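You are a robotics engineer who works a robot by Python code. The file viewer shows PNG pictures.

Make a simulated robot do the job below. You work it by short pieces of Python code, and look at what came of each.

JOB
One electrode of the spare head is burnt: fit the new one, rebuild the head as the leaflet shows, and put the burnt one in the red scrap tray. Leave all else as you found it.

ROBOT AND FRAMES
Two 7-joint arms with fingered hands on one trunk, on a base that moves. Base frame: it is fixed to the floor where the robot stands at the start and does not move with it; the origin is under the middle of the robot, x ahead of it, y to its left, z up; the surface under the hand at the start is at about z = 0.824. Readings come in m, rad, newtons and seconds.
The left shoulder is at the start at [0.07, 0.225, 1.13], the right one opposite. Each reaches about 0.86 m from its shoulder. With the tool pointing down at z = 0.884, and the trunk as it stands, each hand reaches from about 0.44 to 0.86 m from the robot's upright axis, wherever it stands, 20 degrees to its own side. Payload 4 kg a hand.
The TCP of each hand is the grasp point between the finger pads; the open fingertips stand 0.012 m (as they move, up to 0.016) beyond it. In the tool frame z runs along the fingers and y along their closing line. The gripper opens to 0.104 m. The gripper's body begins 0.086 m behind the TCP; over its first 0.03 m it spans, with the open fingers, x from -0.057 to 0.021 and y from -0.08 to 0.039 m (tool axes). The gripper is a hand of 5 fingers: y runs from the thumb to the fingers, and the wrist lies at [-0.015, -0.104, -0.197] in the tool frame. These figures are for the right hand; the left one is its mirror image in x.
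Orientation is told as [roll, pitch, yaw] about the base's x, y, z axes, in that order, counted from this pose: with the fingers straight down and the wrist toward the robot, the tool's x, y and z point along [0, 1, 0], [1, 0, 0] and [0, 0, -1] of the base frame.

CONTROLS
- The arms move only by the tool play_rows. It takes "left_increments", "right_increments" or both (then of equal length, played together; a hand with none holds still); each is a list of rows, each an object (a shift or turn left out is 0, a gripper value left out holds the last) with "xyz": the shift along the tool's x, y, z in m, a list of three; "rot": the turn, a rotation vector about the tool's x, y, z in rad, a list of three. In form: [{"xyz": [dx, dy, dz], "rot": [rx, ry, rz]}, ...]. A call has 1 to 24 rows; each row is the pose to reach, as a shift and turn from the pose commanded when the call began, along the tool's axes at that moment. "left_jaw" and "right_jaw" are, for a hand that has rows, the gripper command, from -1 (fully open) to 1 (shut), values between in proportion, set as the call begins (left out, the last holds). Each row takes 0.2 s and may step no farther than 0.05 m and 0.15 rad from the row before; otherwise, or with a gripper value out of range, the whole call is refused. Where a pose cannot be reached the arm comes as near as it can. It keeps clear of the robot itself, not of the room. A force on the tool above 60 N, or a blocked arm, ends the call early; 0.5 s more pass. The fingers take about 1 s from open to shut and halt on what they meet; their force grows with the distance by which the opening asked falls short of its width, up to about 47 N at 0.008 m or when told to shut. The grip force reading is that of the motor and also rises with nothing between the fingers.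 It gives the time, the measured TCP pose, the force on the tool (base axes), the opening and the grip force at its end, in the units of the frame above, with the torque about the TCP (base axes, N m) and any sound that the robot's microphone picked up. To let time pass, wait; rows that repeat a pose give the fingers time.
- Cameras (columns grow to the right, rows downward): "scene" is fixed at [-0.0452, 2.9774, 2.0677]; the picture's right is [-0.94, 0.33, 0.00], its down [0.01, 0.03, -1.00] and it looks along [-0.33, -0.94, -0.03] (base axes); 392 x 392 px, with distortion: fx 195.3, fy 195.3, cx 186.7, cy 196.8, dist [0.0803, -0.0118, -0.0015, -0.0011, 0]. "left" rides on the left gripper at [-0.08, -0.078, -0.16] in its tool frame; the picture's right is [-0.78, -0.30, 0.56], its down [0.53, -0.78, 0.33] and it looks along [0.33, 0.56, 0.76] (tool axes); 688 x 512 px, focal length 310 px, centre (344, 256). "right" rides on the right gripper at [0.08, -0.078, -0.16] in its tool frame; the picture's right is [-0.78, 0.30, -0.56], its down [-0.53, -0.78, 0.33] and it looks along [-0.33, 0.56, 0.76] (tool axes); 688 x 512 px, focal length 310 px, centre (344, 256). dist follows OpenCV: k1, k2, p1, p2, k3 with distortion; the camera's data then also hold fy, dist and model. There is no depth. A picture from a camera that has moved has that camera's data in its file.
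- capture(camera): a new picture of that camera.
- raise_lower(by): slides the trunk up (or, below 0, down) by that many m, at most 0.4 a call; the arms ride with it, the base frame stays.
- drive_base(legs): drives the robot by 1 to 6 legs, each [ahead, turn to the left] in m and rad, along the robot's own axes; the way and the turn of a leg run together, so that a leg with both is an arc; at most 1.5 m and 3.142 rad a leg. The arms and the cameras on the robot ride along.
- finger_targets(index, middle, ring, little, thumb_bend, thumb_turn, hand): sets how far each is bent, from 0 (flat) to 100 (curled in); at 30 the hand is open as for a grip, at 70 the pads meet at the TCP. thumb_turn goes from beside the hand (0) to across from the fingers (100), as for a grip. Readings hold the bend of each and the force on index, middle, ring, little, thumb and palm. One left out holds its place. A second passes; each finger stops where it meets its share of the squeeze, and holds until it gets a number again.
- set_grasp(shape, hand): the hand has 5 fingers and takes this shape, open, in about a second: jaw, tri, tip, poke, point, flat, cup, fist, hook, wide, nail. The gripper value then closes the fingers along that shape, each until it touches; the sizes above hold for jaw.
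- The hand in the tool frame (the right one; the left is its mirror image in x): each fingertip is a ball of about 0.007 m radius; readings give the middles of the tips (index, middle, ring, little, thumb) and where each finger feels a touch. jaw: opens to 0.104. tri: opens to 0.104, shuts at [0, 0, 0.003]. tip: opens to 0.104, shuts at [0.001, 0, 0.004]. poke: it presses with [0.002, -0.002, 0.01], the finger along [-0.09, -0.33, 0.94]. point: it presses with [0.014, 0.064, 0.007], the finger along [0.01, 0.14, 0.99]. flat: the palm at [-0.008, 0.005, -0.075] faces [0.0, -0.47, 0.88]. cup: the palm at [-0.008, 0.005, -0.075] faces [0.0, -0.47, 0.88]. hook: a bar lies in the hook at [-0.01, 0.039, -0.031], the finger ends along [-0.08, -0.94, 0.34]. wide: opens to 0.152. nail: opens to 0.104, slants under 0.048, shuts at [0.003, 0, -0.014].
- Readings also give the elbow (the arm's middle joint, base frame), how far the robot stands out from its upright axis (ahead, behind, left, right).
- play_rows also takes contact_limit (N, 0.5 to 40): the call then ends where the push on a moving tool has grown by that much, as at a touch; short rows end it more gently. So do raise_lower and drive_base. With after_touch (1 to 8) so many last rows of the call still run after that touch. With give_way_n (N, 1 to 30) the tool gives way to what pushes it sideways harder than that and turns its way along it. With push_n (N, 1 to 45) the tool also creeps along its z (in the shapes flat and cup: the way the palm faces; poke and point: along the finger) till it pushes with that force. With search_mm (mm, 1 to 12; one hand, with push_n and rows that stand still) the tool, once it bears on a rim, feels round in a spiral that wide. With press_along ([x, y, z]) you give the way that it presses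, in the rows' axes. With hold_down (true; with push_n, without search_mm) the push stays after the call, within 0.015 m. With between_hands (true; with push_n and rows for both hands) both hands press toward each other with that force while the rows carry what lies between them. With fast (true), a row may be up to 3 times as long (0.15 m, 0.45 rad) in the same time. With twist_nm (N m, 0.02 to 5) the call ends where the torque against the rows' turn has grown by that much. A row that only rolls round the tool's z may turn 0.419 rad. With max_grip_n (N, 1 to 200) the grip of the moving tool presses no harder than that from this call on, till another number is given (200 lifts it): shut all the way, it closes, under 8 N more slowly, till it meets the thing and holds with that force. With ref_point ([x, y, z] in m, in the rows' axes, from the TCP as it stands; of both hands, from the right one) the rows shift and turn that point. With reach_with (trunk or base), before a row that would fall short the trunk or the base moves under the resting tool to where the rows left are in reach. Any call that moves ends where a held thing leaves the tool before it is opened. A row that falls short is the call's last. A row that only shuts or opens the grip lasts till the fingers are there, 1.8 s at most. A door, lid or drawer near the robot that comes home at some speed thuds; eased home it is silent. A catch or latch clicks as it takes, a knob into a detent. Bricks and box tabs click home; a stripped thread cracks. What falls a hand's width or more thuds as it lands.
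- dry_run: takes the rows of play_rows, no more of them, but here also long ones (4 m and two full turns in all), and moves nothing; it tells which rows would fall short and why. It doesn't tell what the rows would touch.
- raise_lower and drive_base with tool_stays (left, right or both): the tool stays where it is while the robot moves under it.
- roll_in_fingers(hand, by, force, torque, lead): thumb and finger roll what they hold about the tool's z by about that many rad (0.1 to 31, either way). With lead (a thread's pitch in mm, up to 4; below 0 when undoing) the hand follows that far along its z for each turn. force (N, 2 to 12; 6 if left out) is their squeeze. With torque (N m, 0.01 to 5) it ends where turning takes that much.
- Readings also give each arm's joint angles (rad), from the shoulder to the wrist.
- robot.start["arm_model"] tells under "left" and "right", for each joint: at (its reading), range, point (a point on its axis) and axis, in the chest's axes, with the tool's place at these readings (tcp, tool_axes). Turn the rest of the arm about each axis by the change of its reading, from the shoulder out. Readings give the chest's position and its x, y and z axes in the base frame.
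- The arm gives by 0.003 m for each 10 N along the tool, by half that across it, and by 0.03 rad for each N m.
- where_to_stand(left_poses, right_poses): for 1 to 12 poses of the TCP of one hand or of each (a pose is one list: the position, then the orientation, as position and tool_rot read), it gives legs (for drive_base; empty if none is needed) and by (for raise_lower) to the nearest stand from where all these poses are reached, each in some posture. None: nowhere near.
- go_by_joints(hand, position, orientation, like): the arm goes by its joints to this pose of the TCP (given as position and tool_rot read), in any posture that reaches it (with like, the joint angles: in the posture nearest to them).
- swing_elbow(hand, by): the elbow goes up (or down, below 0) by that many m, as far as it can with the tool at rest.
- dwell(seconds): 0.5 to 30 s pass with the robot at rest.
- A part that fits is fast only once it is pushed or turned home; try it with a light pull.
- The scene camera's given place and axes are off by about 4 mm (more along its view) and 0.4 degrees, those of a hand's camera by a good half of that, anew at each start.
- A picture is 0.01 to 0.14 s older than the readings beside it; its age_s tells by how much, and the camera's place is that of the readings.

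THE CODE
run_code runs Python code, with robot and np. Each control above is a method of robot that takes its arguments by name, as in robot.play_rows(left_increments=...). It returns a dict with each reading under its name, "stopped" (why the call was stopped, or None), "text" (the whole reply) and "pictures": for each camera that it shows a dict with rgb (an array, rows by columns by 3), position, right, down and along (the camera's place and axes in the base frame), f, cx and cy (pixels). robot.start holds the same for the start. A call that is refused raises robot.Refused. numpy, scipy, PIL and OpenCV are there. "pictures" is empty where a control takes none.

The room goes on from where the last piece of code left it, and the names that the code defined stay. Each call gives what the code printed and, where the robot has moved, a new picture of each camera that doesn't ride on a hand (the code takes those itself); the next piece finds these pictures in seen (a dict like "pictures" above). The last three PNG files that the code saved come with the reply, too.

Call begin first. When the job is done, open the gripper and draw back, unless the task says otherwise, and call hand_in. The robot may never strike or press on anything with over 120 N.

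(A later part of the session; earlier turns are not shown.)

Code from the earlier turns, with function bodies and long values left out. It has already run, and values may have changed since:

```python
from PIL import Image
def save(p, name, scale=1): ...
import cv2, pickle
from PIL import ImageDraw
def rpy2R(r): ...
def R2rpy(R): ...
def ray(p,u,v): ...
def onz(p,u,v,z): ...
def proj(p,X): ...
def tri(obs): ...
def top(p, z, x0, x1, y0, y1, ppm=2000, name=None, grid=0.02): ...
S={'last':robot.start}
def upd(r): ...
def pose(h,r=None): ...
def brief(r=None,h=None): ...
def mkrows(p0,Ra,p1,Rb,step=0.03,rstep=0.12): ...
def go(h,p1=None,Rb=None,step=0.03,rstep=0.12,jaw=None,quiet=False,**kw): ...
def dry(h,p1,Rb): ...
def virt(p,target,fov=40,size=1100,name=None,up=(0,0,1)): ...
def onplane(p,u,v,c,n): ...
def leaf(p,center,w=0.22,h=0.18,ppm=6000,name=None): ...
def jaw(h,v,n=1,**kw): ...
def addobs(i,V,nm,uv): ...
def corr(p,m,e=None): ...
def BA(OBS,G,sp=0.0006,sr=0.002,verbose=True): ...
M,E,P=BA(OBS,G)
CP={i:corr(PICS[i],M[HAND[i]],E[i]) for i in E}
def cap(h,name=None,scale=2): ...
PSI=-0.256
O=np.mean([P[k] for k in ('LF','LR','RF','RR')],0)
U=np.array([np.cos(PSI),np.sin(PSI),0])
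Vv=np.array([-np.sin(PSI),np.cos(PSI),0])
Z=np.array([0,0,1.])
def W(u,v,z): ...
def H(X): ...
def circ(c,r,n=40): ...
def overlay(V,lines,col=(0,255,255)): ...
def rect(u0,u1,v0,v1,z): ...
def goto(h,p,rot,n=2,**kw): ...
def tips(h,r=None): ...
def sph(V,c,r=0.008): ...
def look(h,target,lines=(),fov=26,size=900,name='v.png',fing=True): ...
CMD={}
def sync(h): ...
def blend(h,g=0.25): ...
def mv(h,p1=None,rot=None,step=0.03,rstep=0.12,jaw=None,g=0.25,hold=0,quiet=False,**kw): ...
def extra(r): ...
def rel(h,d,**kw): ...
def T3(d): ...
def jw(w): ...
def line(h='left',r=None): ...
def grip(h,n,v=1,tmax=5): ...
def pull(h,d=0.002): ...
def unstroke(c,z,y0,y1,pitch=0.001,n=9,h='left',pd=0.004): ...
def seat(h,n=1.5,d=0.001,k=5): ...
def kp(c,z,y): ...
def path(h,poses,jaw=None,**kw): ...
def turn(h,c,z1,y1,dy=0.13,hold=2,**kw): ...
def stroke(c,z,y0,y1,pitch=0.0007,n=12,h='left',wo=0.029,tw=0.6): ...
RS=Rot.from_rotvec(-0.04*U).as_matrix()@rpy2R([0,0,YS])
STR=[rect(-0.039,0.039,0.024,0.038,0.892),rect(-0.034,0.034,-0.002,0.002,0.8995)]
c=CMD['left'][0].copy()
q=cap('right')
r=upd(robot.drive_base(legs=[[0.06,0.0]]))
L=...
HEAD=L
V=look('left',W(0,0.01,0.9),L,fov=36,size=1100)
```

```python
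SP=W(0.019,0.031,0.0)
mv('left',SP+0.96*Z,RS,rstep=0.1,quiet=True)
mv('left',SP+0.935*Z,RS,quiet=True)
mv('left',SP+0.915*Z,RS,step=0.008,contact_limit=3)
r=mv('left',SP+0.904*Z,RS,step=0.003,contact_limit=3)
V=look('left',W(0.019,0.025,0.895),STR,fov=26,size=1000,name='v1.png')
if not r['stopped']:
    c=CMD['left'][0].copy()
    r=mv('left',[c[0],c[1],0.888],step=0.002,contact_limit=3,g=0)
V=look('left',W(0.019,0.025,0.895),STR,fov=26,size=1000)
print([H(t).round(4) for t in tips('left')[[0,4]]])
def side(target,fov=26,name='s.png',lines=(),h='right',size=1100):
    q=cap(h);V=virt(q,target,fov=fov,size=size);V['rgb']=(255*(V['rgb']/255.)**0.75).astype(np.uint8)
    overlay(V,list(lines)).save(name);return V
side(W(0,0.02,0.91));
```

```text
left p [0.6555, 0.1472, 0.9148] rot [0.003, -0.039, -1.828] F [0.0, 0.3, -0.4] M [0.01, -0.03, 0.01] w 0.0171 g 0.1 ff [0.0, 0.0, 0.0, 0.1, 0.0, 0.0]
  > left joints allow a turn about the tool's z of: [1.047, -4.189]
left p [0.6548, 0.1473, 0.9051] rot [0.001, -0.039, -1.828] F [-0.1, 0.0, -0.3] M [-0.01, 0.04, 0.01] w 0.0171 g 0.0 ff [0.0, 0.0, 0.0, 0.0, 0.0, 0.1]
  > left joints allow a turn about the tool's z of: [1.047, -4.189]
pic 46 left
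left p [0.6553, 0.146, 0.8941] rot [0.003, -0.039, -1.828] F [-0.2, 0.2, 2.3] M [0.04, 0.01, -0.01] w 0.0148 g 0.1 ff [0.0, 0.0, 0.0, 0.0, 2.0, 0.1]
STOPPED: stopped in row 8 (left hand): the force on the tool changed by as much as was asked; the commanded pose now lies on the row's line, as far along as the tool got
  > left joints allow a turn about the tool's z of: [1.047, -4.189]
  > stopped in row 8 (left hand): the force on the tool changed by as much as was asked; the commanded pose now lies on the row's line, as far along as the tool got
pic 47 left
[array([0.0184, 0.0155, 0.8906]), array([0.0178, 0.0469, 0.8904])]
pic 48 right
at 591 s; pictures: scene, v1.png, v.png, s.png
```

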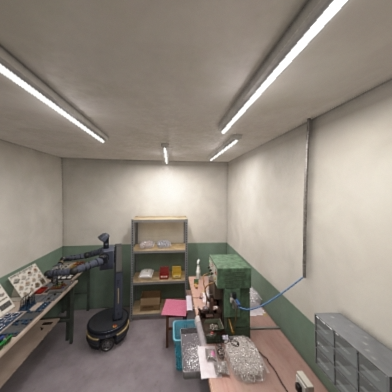

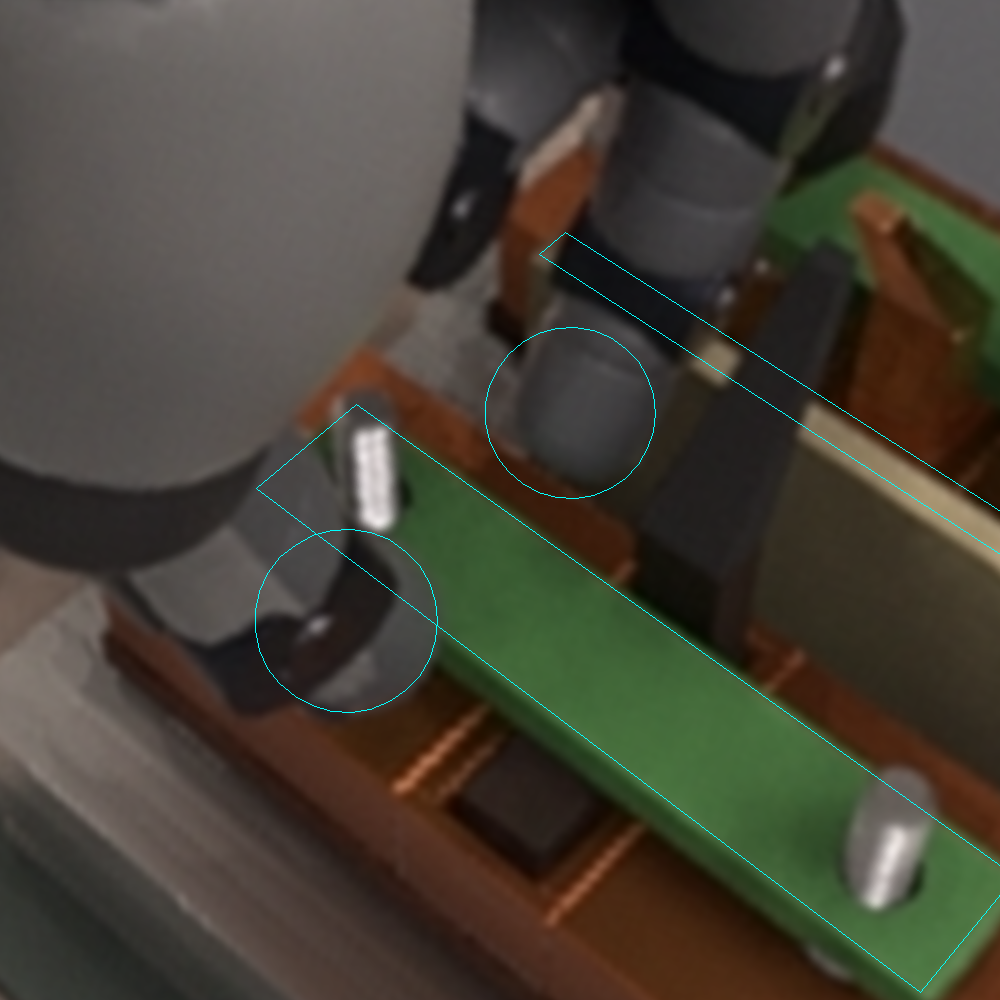

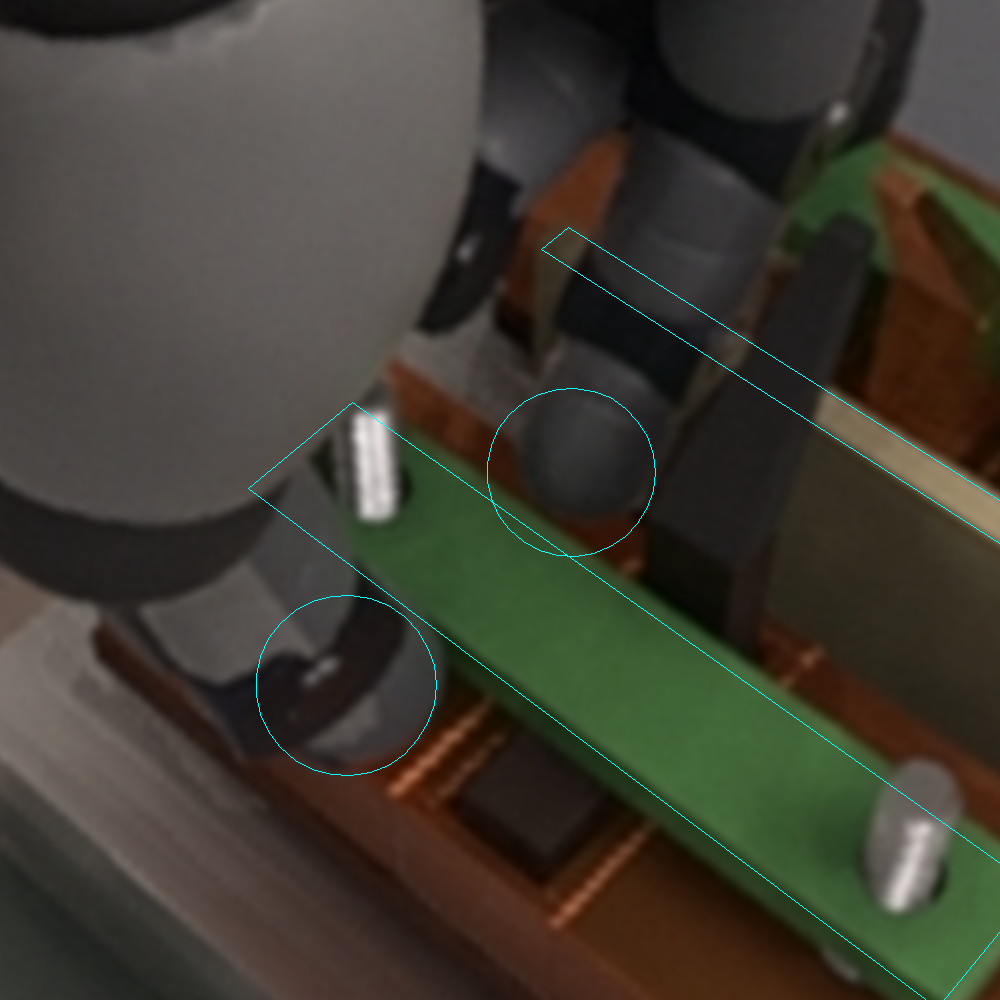

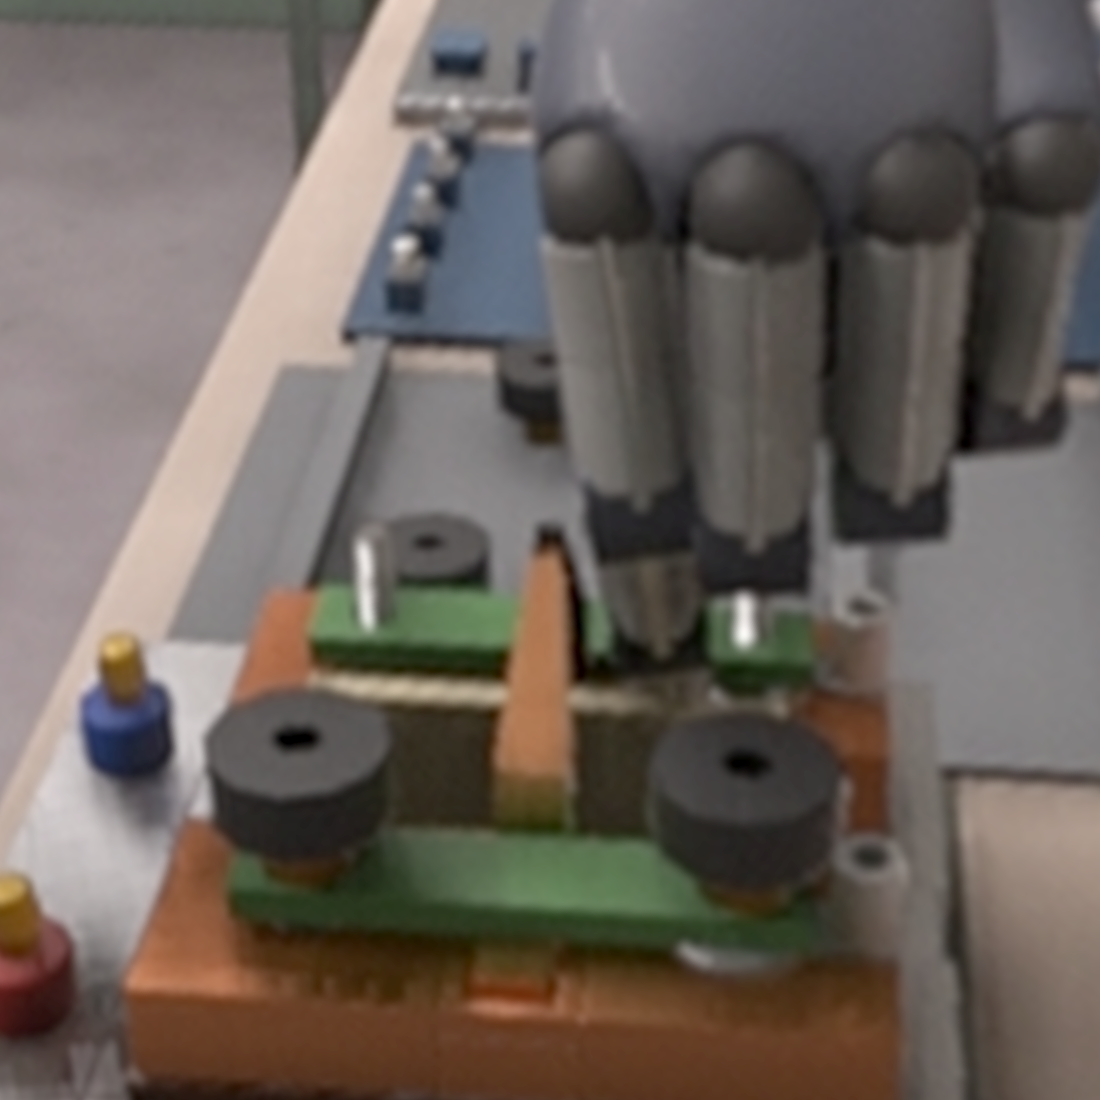

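```python
print(S['last'].get('left_touch'))
grip('left',10);print(S['last'].get('left_touch'),S['last']['left_fingertips'])
GS=pose('left');print(H(GS[0]))
r=rel('left',[0,0,0.007],step=0.002,contact_limit=5,g=0,hold=2);print(S['last'].get('left_touch'))
V=look('left',W(0.005,0.025,0.895),STR,fov=32,size=1000)
side(W(0,0.02,0.91));
```

```text
[None, None, None, None, [-0.0037, -0.0205, 0.0127]]
p [0.6555, 0.1463, 0.8938] yaw -1.826 F [0.2, 1.0, 2.4] M [0.06, -0.01, 0.01] w 0.0092 g 9.4 9.6 11.4  []
[[-0.0011, 0.007, 0.0034], None, None, None, [-0.001, -0.0102, 0.005]] [[-0.0009, 0.011, 0.004], [0.009, -0.0027, -0.0549], [0.0242, -0.0067, -0.0635], [0.036, -0.0073, -0.068], [0.0004, -0.0129, 0.0025]]
[0.01800819 0.03032324 0.8938    ]
left p [0.6569, 0.1466, 0.9018] rot [0.002, -0.038, -1.828] F [-0.7, 0.5, 0.3] M [-0.02, -0.02, -0.01] w 0.0092 g 9.7 ff [9.8, 0.1, 0.1, 0.0, 9.8, 0.0]
  > left joints allow a turn about the tool's z of: [1.047, -4.189]
[[-0.0009, 0.0067, 0.0044], None, None, None, [0.0002, -0.0079, 0.0031]]
pic 49 left
pic 50 right
at 594 s; pictures: scene, v.png, s.png
```

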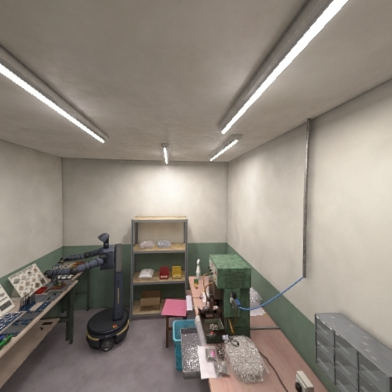

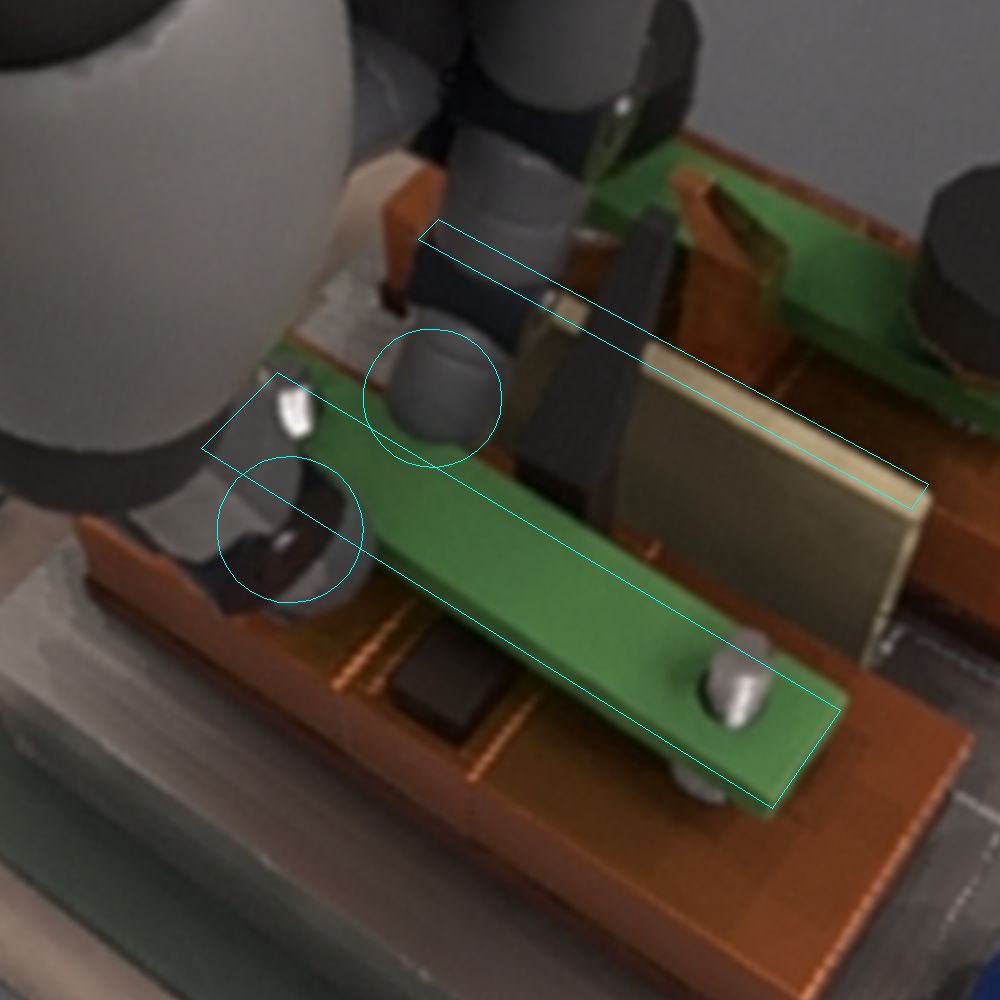

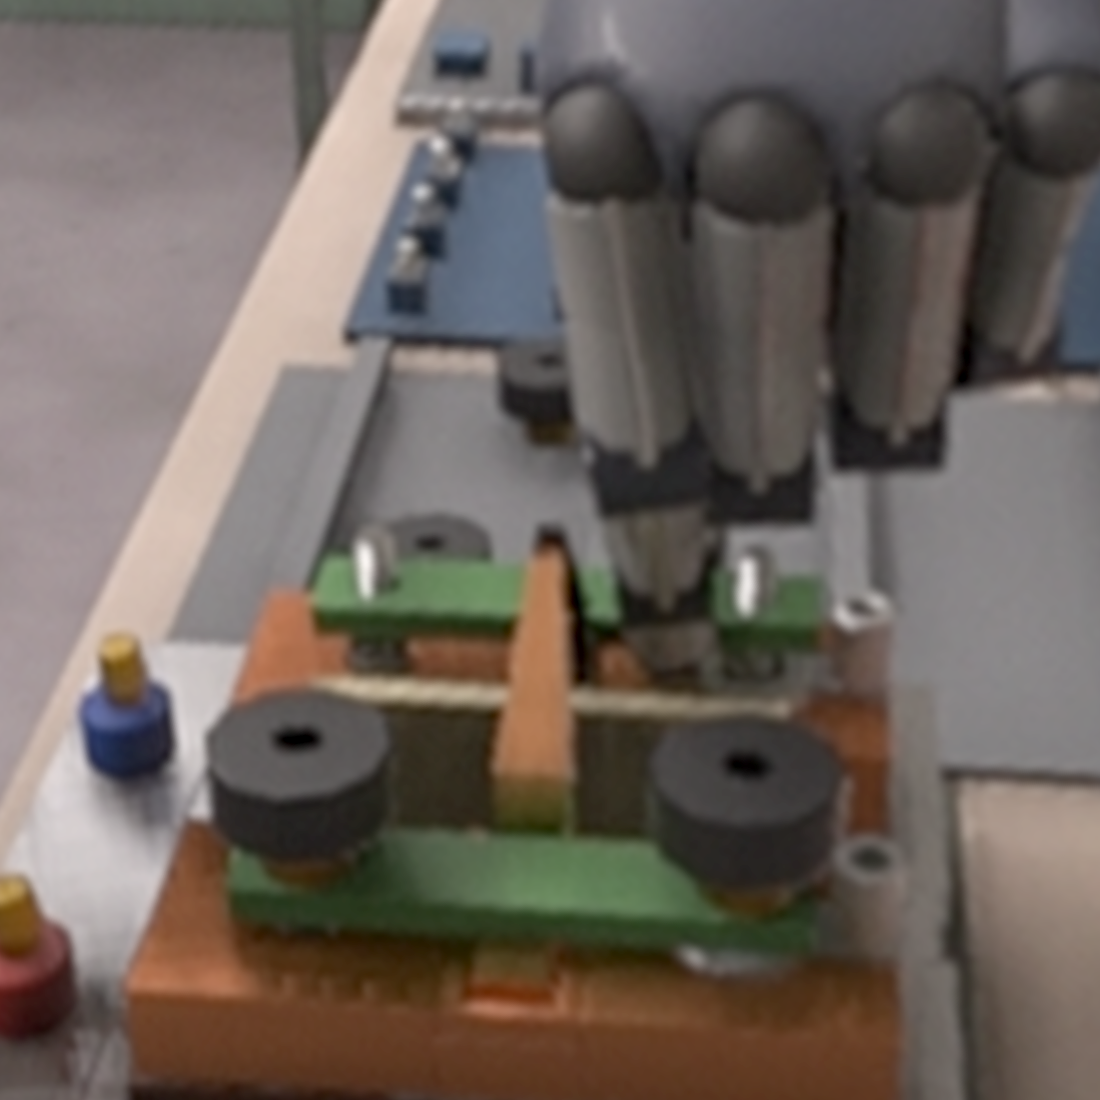

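```python
r=rel('left',[0,0,0.022],step=0.003,contact_limit=4,g=0,hold=2)
VS1=look('left',W(0.005,0.025,0.905),[],fov=32,size=1000);SP_lift=pose('left');print(H(SP_lift[0]),H(CMD['left'][0]))
side(W(0,0.02,0.91));
```

```text
left p [0.6559, 0.1473, 0.9237] rot [0.001, -0.037, -1.824] F [0.1, 0.6, 0.1] M [0.01, 0.0, -0.03] w 0.0092 g 9.3 ff [9.8, 0.0, 0.1, 0.0, 9.9, 0.1]
  > left joints allow a turn about the tool's z of: [1.047, -4.363]
pic 51 left
[0.01814194 0.03139193 0.9237    ] [0.01789067 0.02998237 0.9231    ]
pic 52 right
at 596 s; pictures: scene, v.png, s.png
```

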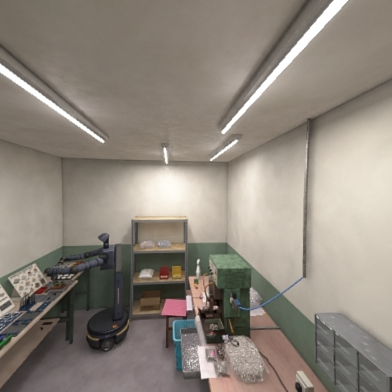

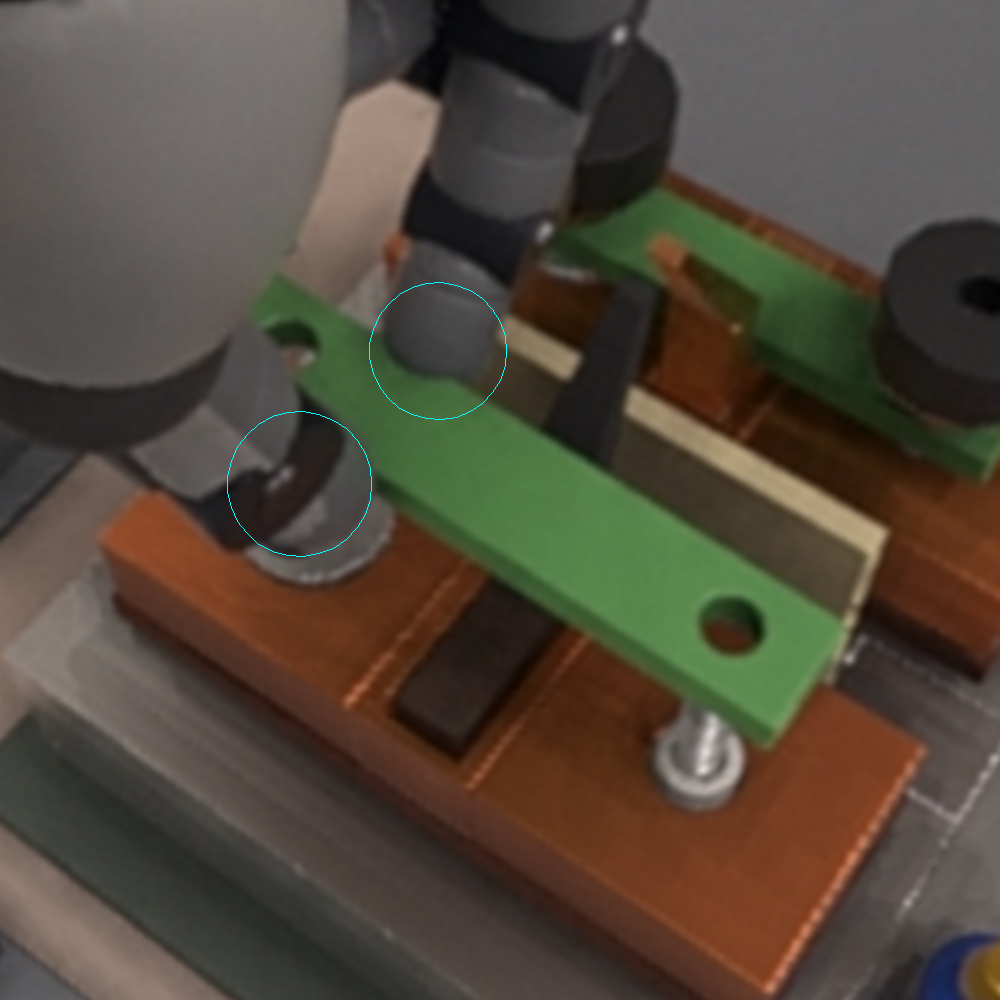

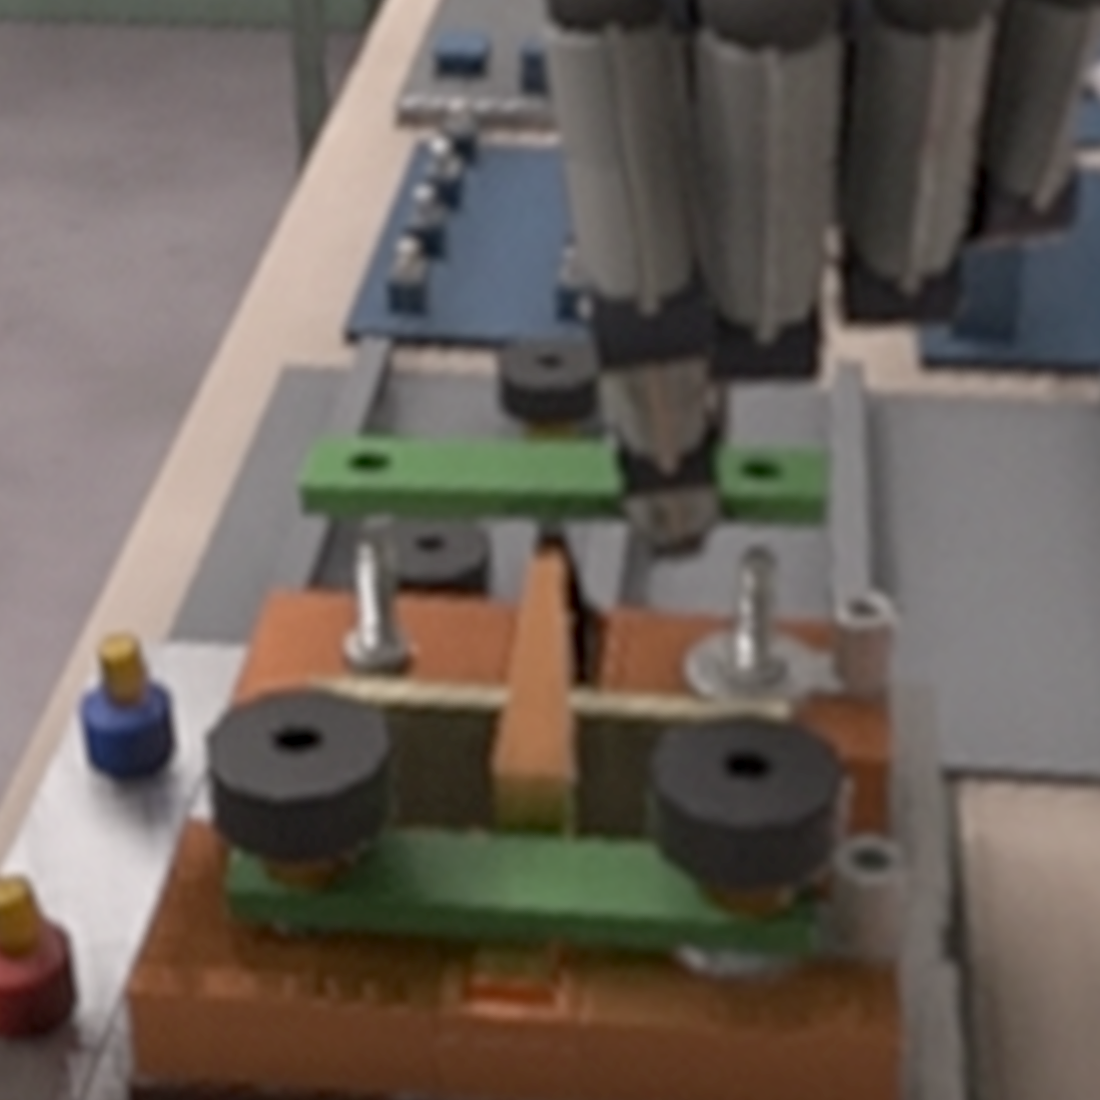

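```python
rel('left',[0,0,0.03],step=0.008,quiet=True)
def toph(p,z,u0,u1,v0,v1,ppm=4000,grid=0.01,gam=0.75,lab=2):
    Hh=int((u1-u0)*ppm);Ww=int((v1-v0)*ppm)
    us=u1-(np.arange(Hh)+.5)/ppm; vs=v1-(np.arange(Ww)+.5)/ppm
    X=O+us[:,None,None]*U+vs[None,:,None]*Vv+z*Z
    uv=proj(p,X).astype(np.float32)
    out=cv2.remap(p['rgb'],uv[...,0]-0.5,uv[...,1]-0.5,cv2.INTER_CUBIC)
    im=Image.fromarray((255*(out/255.)**gam).astype(np.uint8));d=ImageDraw.Draw(im)
    for i in range(int(np.ceil(u0/grid)),int(np.floor(u1/grid))+1):
        r=(u1-i*grid)*ppm
        if i%lab==0:d.text((2,r-5),'%.0f'%(i*grid*1000),fill=(255,255,0))
        for j in range(int(np.ceil(v0/grid)),int(np.floor(v1/grid))+1):
            c=(v1-j*grid)*ppm; d.ellipse([c-1,r-1,c+1,r+1],fill=(0,255,255))
    for j in range(int(np.ceil(v0/grid)),int(np.floor(v1/grid))+1):
        if j%lab==0:d.text(((v1-j*grid)*ppm-8,2),'%.0f'%(j*grid*1000),fill=(255,255,0))
    return np.array(im)
Image.fromarray(np.hstack([toph(CP[i],0.831,-0.09,0.14,0.08,0.24,ppm=3600) for i in (5,9,50)])).save('t.png')
```

```text
at 597 s; pictures: scene, t.png
```

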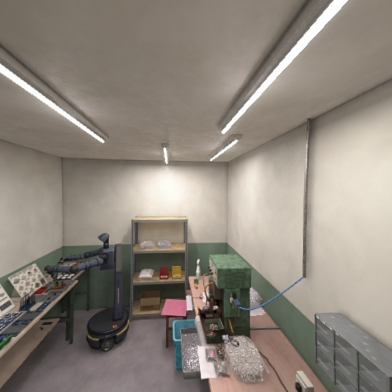

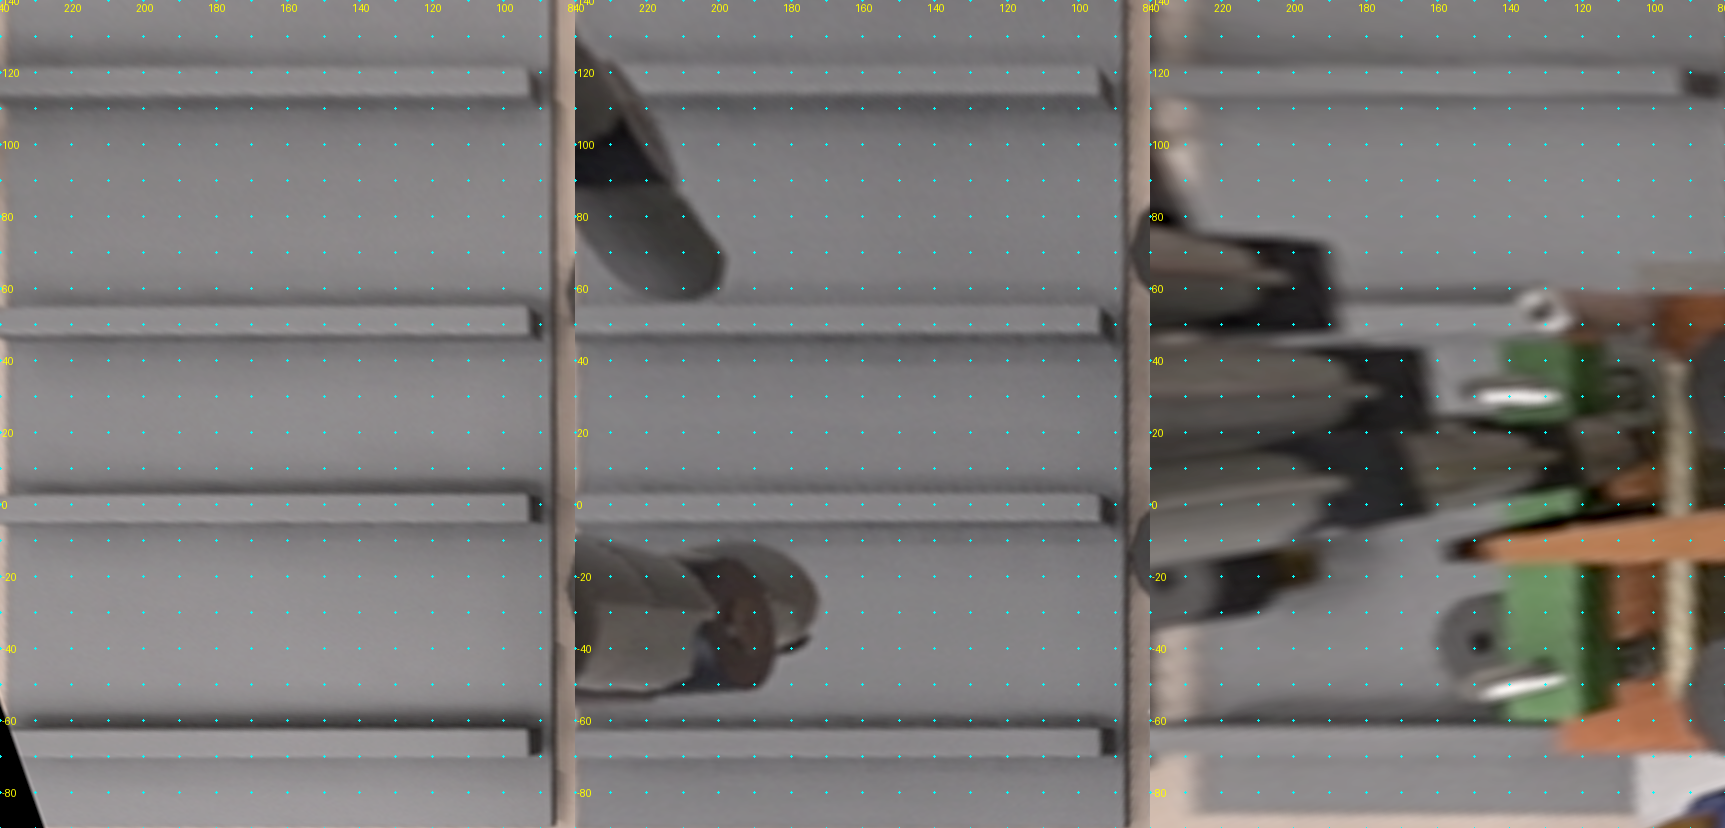

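```python
SK=W(0.035,0.155,0)
dry('left',SK+0.84*Z,RS)
mv('left',SK+0.953*Z,RS,step=0.02,quiet=True)
mv('left',SK+0.852*Z,RS,step=0.015)
r=mv('left',SK+0.832*Z,RS,step=0.002,contact_limit=2)
seat('left',1.2)
SKp=pose('left');print(H(SKp[0]),S['last'].get('left_touch'))
V=look('left',W(0.017,0.155,0.837),[rect(-0.022,0.056,0.148,0.162,0.837)],fov=32,size=1000)
```

```text
left hand would fall short: row 4 (row 4: the arm is stretched; short by 0.009 m and 0.0 rad; the last pose is in reach with the trunk moved by -0.05 m; with reach_with the robot looks for a place from which the rows are in reach)
left fingertips at the last pose, as now bent (base frame): [[0.701, 0.252, 0.836], [0.714, 0.264, 0.899], [0.731, 0.263, 0.905], [0.743, 0.26, 0.911], [0.708, 0.275, 0.836]]
left p [0.7024, 0.262, 0.859] rot [0.003, -0.04, -1.825] F [-0.4, 0.2, 0.1] M [-0.02, 0.01, -0.01] w 0.0092 g 10.4 ff [9.7, 0.1, 0.1, 0.0, 9.8, 0.0]
  > left hand out of reach, approached as far as the arm can: row 7 (row 7: the arm is stretched; short by 0.008 m and 0.0 rad)
  > left joints allow a turn about the tool's z of: [0.0, -4.014]
left p [0.7004, 0.263, 0.8485] rot [0.0, -0.041, -1.827] F [0.8, 0.5, -0.4] M [0.02, 0.0, -0.01] w 0.0091 g 10.0 ff [9.7, 0.0, 0.0, 0.1, 9.8, 0.0]
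  > left hand out of reach, approached as far as the arm can: row 8 (row 8: the arm is stretched; short by 0.004 m and 0.0 rad)
  > left joints allow a turn about the tool's z of: [0.0, 0.0]
p [0.6992, 0.262, 0.8473] yaw -1.826 F [0.6, -0.5, 0.0] M [0.0, 0.0, 0.01] w 0.0091 g 10.3 9.7 9.7  []
p [0.6994, 0.2634, 0.8461] yaw -1.827 F [-0.2, -0.4, 0.0] M [-0.03, 0.01, 0.01] w 0.0091 g 9.8 9.7 9.7  []
p [0.6996, 0.2631, 0.8456] yaw -1.825 F [-0.1, 0.5, -0.4] M [0.01, 0.03, 0.0] w 0.0091 g 10.2 9.7 9.7  []
p [0.7018, 0.2601, 0.8436] yaw -1.825 F [-0.4, -0.2, -0.2] M [-0.02, -0.03, -0.02] w 0.0091 g 10.2 9.6 9.7  []
p [0.699, 0.261, 0.8419] yaw -1.827 F [-1.2, -0.5, 1.3] M [0.0, 0.0, 0.04] w 0.0091 g 10.1 9.7 9.8  []
[0.03104702 0.15229999 0.8419    ] [[-0.0009, 0.0066, 0.0042], None, None, None, [-0.0001, -0.0081, 0.0036]]
pic 53 left
at 606 s; pictures: scene, v.png
```

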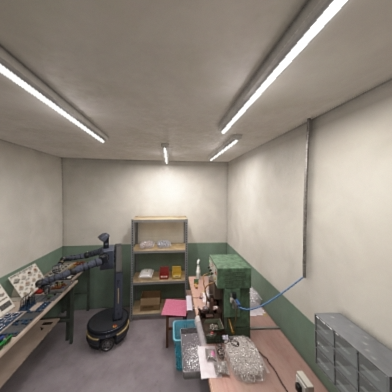

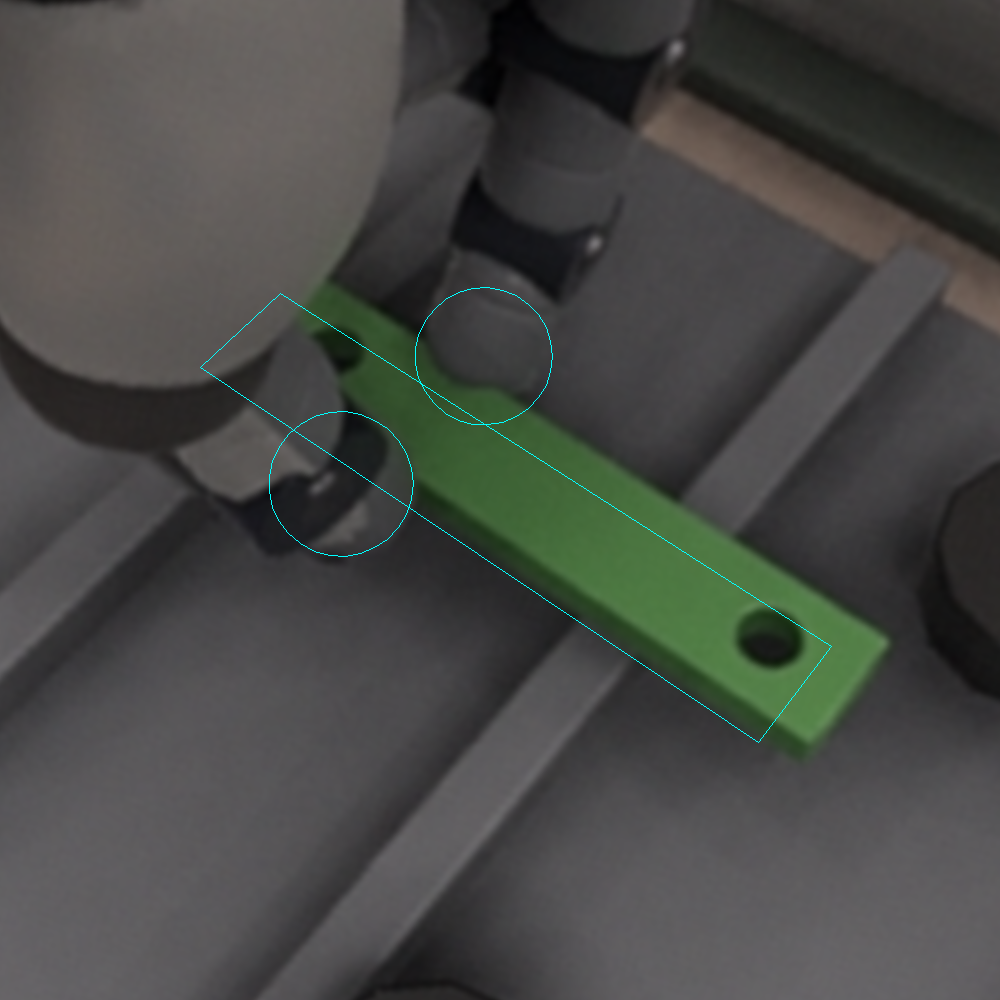

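```python
rel('left',[-0.002,0,0.02],step=0.006,quiet=True)
r=upd(robot.raise_lower(by=-0.07,tool_stays='both'));brief();extra(r);print(r['left_joint angles'],r['left_elbow'],r['right_elbow'])
sync('left');sync('right')
mv('left',SK+0.855*Z,RS,step=0.006)
print(S['last']['left_joint angles'])
r=mv('left',SK+0.832*Z,RS,step=0.002,contact_limit=2)
seat('left',1.2)
SKp=pose('left');print(H(SKp[0]),S['last'].get('left_touch'))
V=look('left',W(0.017,0.155,0.837),[rect(-0.022,0.056,0.148,0.162,0.837)],fov=32,size=1000)
```

```text
left p [0.6988, 0.2628, 0.8619] rot [-0.001, -0.039, -1.826] F [-1.1, -0.4, -0.5] M [0.0, -0.01, 0.01] w 0.0091 g 9.8 ff [9.7, 0.1, 0.0, 0.0, 9.7, 0.0]
right p [0.6785, -0.0399, 0.982] rot [0.396, -0.502, 1.005] F [-0.5, -0.4, -0.3] M [-0.01, -0.02, 0.02] w 0.0043 g 0.2 ff [0.0, 0.0, 0.0, 0.1, 0.0, 0.0]
[1.485, 0.483, -1.459, 0.527, 2.142, -1.681, -1.756] [0.4303, 0.3572, 1.0683] [0.4047, -0.3938, 1.0244]
left p [0.7025, 0.2614, 0.8561] rot [-0.001, -0.04, -1.826] F [-0.1, -0.2, 1.0] M [0.0, -0.02, 0.0] w 0.0091 g 9.7 ff [9.6, 0.1, 0.1, 0.1, 9.7, 0.1]
  > left joints allow a turn about the tool's z of: [0.0, -4.189]
[1.475, 0.447, -1.457, 0.454, 2.135, -1.689, -1.794]
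left p [0.7031, 0.2613, 0.841] rot [0.001, -0.039, -1.826] F [0.4, 0.5, 1.7] M [-0.01, 0.0, -0.02] w 0.0109 g 10.3 ff [10.3, 0.0, 0.1, 0.1, 10.5, 0.0]
STOPPED: stopped in row 10 (left hand): the force on the tool changed by as much as was asked; the commanded pose now lies on the row's line, as far along as the tool got
  > left joints allow a turn about the tool's z of: [0.0, -4.189]
  > stopped in row 10 (left hand): the force on the tool changed by as much as was asked; the commanded pose now lies on the row's line, as far along as the tool got
[0.03493744 0.15362839 0.841     ] [[0.0002, 0.0064, 0.0037], None, None, None, [0.0005, -0.0085, 0.0036]]
pic 54 left
at 612 s; pictures: scene, v.png
```

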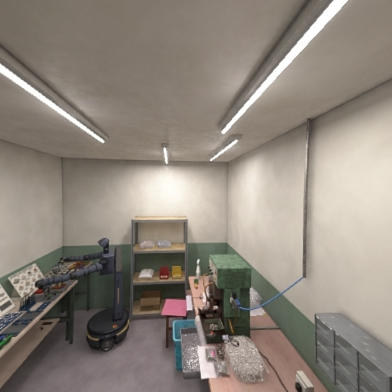

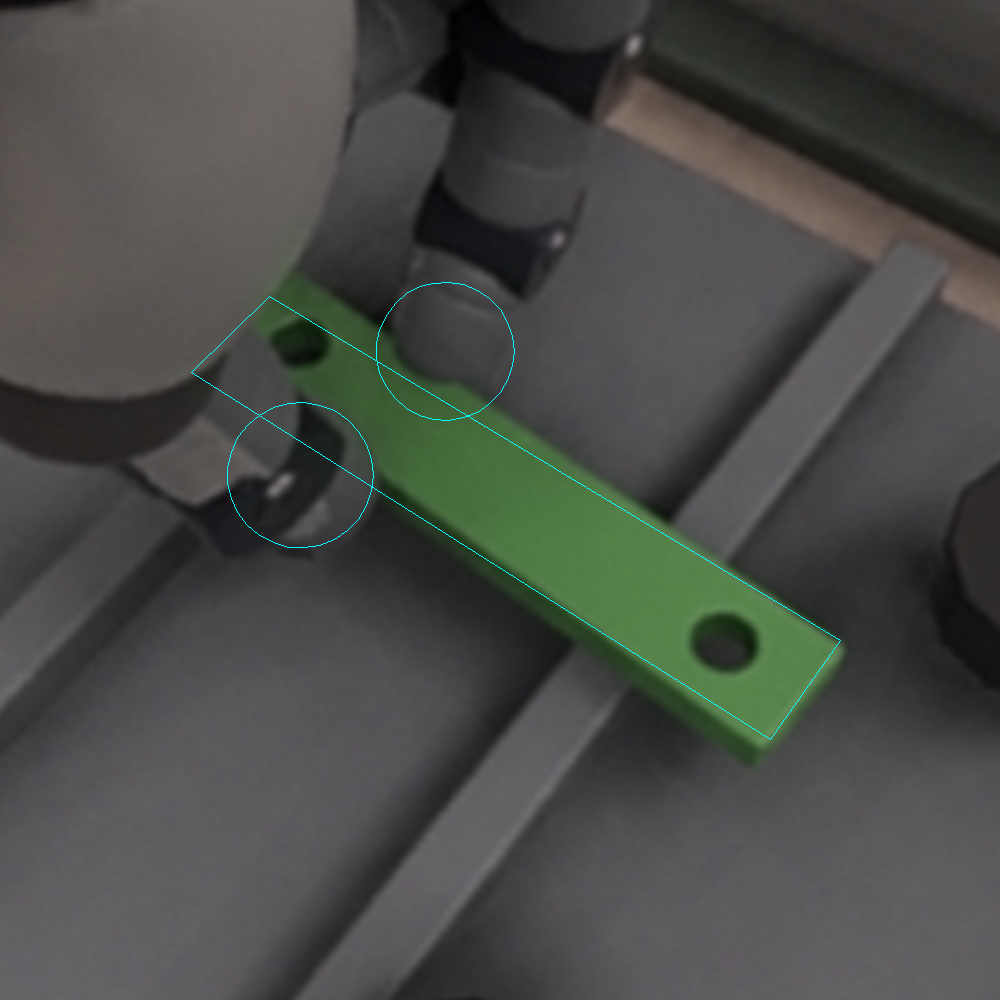

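```python
seat('left',3.0,k=3)
SKp=pose('left');print(H(SKp[0]),S['last'].get('left_touch'))
mv('left',jaw=jw(0.021),hold=4,g=0,quiet=True);line()
rel('left',[0,0,0.025],step=0.005,quiet=True)
V=look('left',W(0.017,0.155,0.837),[rect(-0.022,0.056,0.148,0.162,0.837)],fov=32,size=1000)
rel('left',[-0.02,0,0.08],quiet=True)
mv('left',W(-0.01,0.07,0.96),[0,0,PSI],quiet=True)
V=look('left',W(0,0.025,0.895),HEAD,fov=30,size=1100,name='v2.png')
```

```text
p [0.7013, 0.261, 0.8425] yaw -1.826 F [0.3, -0.1, 2.7] M [0.02, 0.05, -0.04] w 0.0109 g 10.2 10.5 10.7  []
p [0.7013, 0.261, 0.8424] yaw -1.826 F [0.3, 0.6, 2.7] M [0.0, -0.01, -0.02] w 0.0108 g 9.8 10.3 10.2  []
p [0.7014, 0.2609, 0.8423] yaw -1.828 F [0.3, 0.6, 6.6] M [-0.02, -0.01, 0.01] w 0.0097 g 10.0 10.3 10.9  []
[0.03339413 0.15281096 0.8423    ] [[0.0, 0.0074, 0.0036], None, None, None, [-0.0003, -0.0083, 0.0035]]
p [0.7016, 0.2609, 0.8427] yaw -1.829 F [-0.1, 0.0, 0.0] M [-0.01, 0.02, 0.01] w 0.0214 g 0.1 0.0 0.0  []
pic 55 left
pic 56 left
at 623 s; pictures: scene, v.png, v2.png
```

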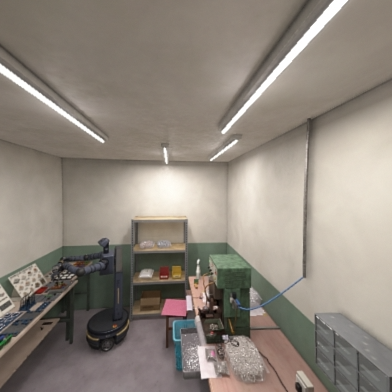

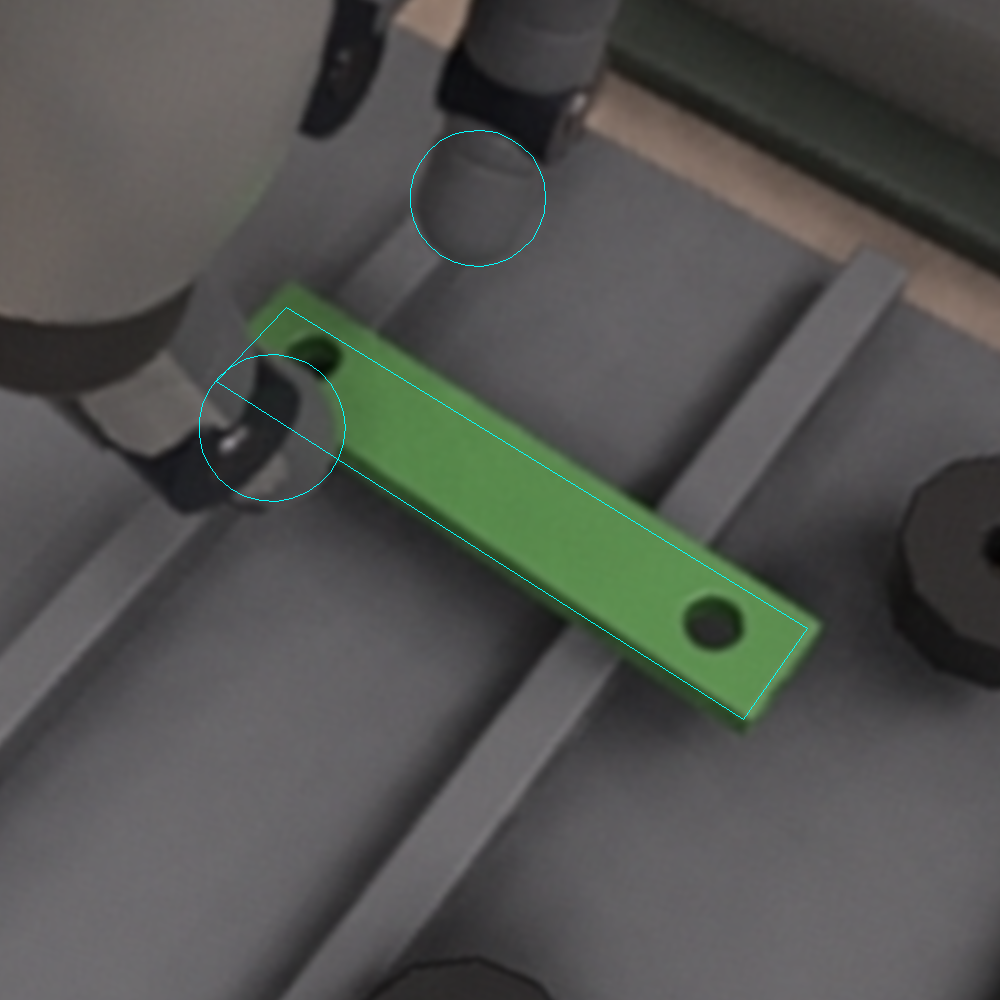

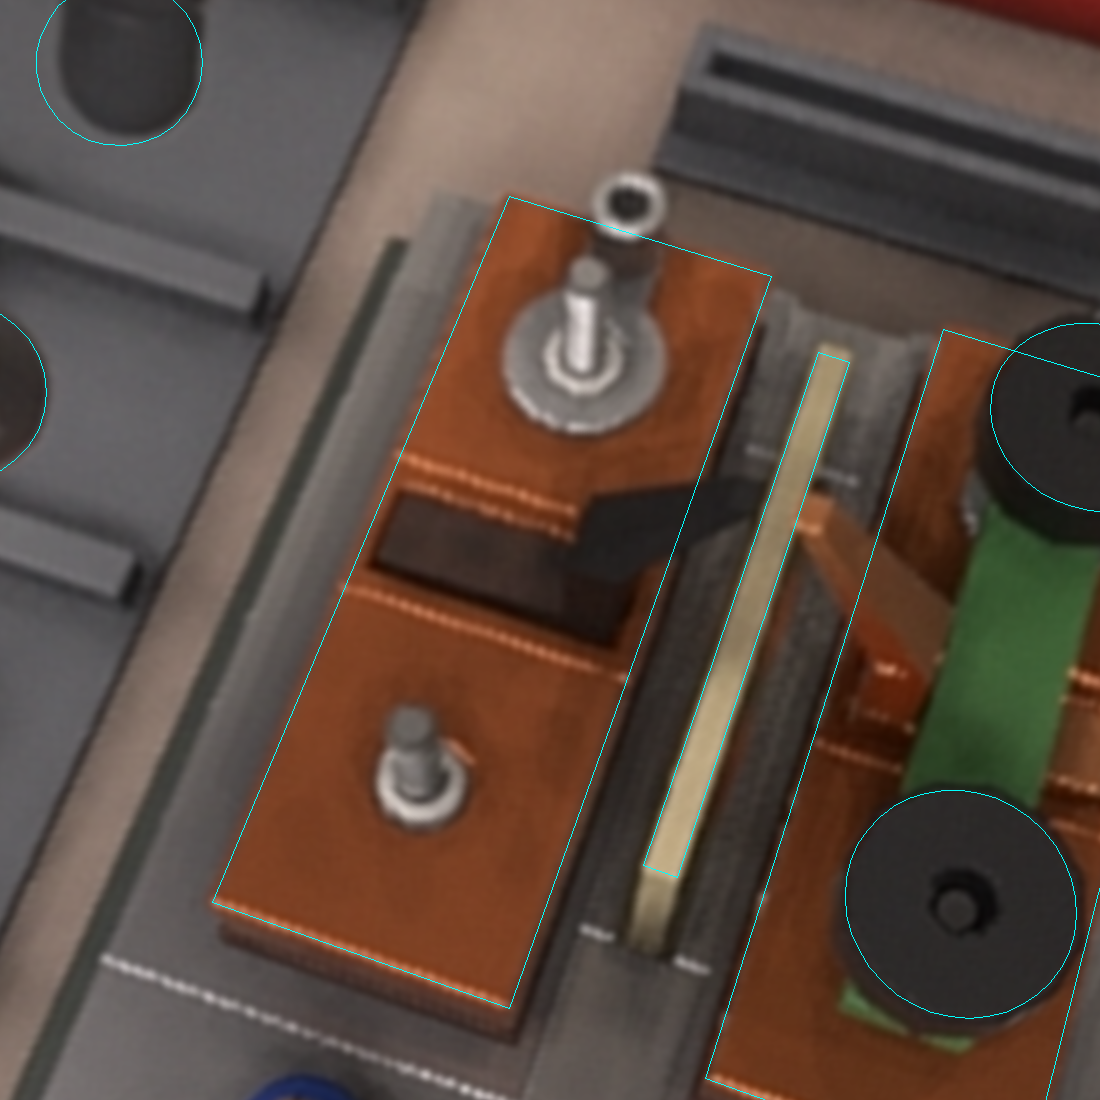

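```python
EP=W(0.0,0.0175,0)
mv('left',EP+0.95*Z,[0,0,PSI],jaw=jw(0.019),quiet=True)
mv('left',EP+0.925*Z,step=0.008,contact_limit=3,quiet=True)
r=mv('left',EP+0.9015*Z,step=0.004,contact_limit=3)
print([H(t).round(4) for t in tips('left')[[0,4]]])
V=look('left',W(0,0.02,0.9),HEAD,fov=26,size=1100)
side(W(0,0.02,0.91));
```

```text
left p [0.6353, 0.1392, 0.9013] rot [-0.003, 0.004, -0.254] F [-0.3, 0.7, -0.1] M [0.02, 0.02, -0.05] w 0.0193 g 0.1 ff [0.1, 0.1, 0.0, 0.0, 0.0, 0.0]
  > left joints allow a turn about the tool's z of: [3.316, -2.618]
[array([0.0171, 0.0188, 0.8971]), array([-0.0185,  0.0186,  0.8977])]
pic 57 left
pic 58 right
at 627 s; pictures: scene, v.png, s.png
```

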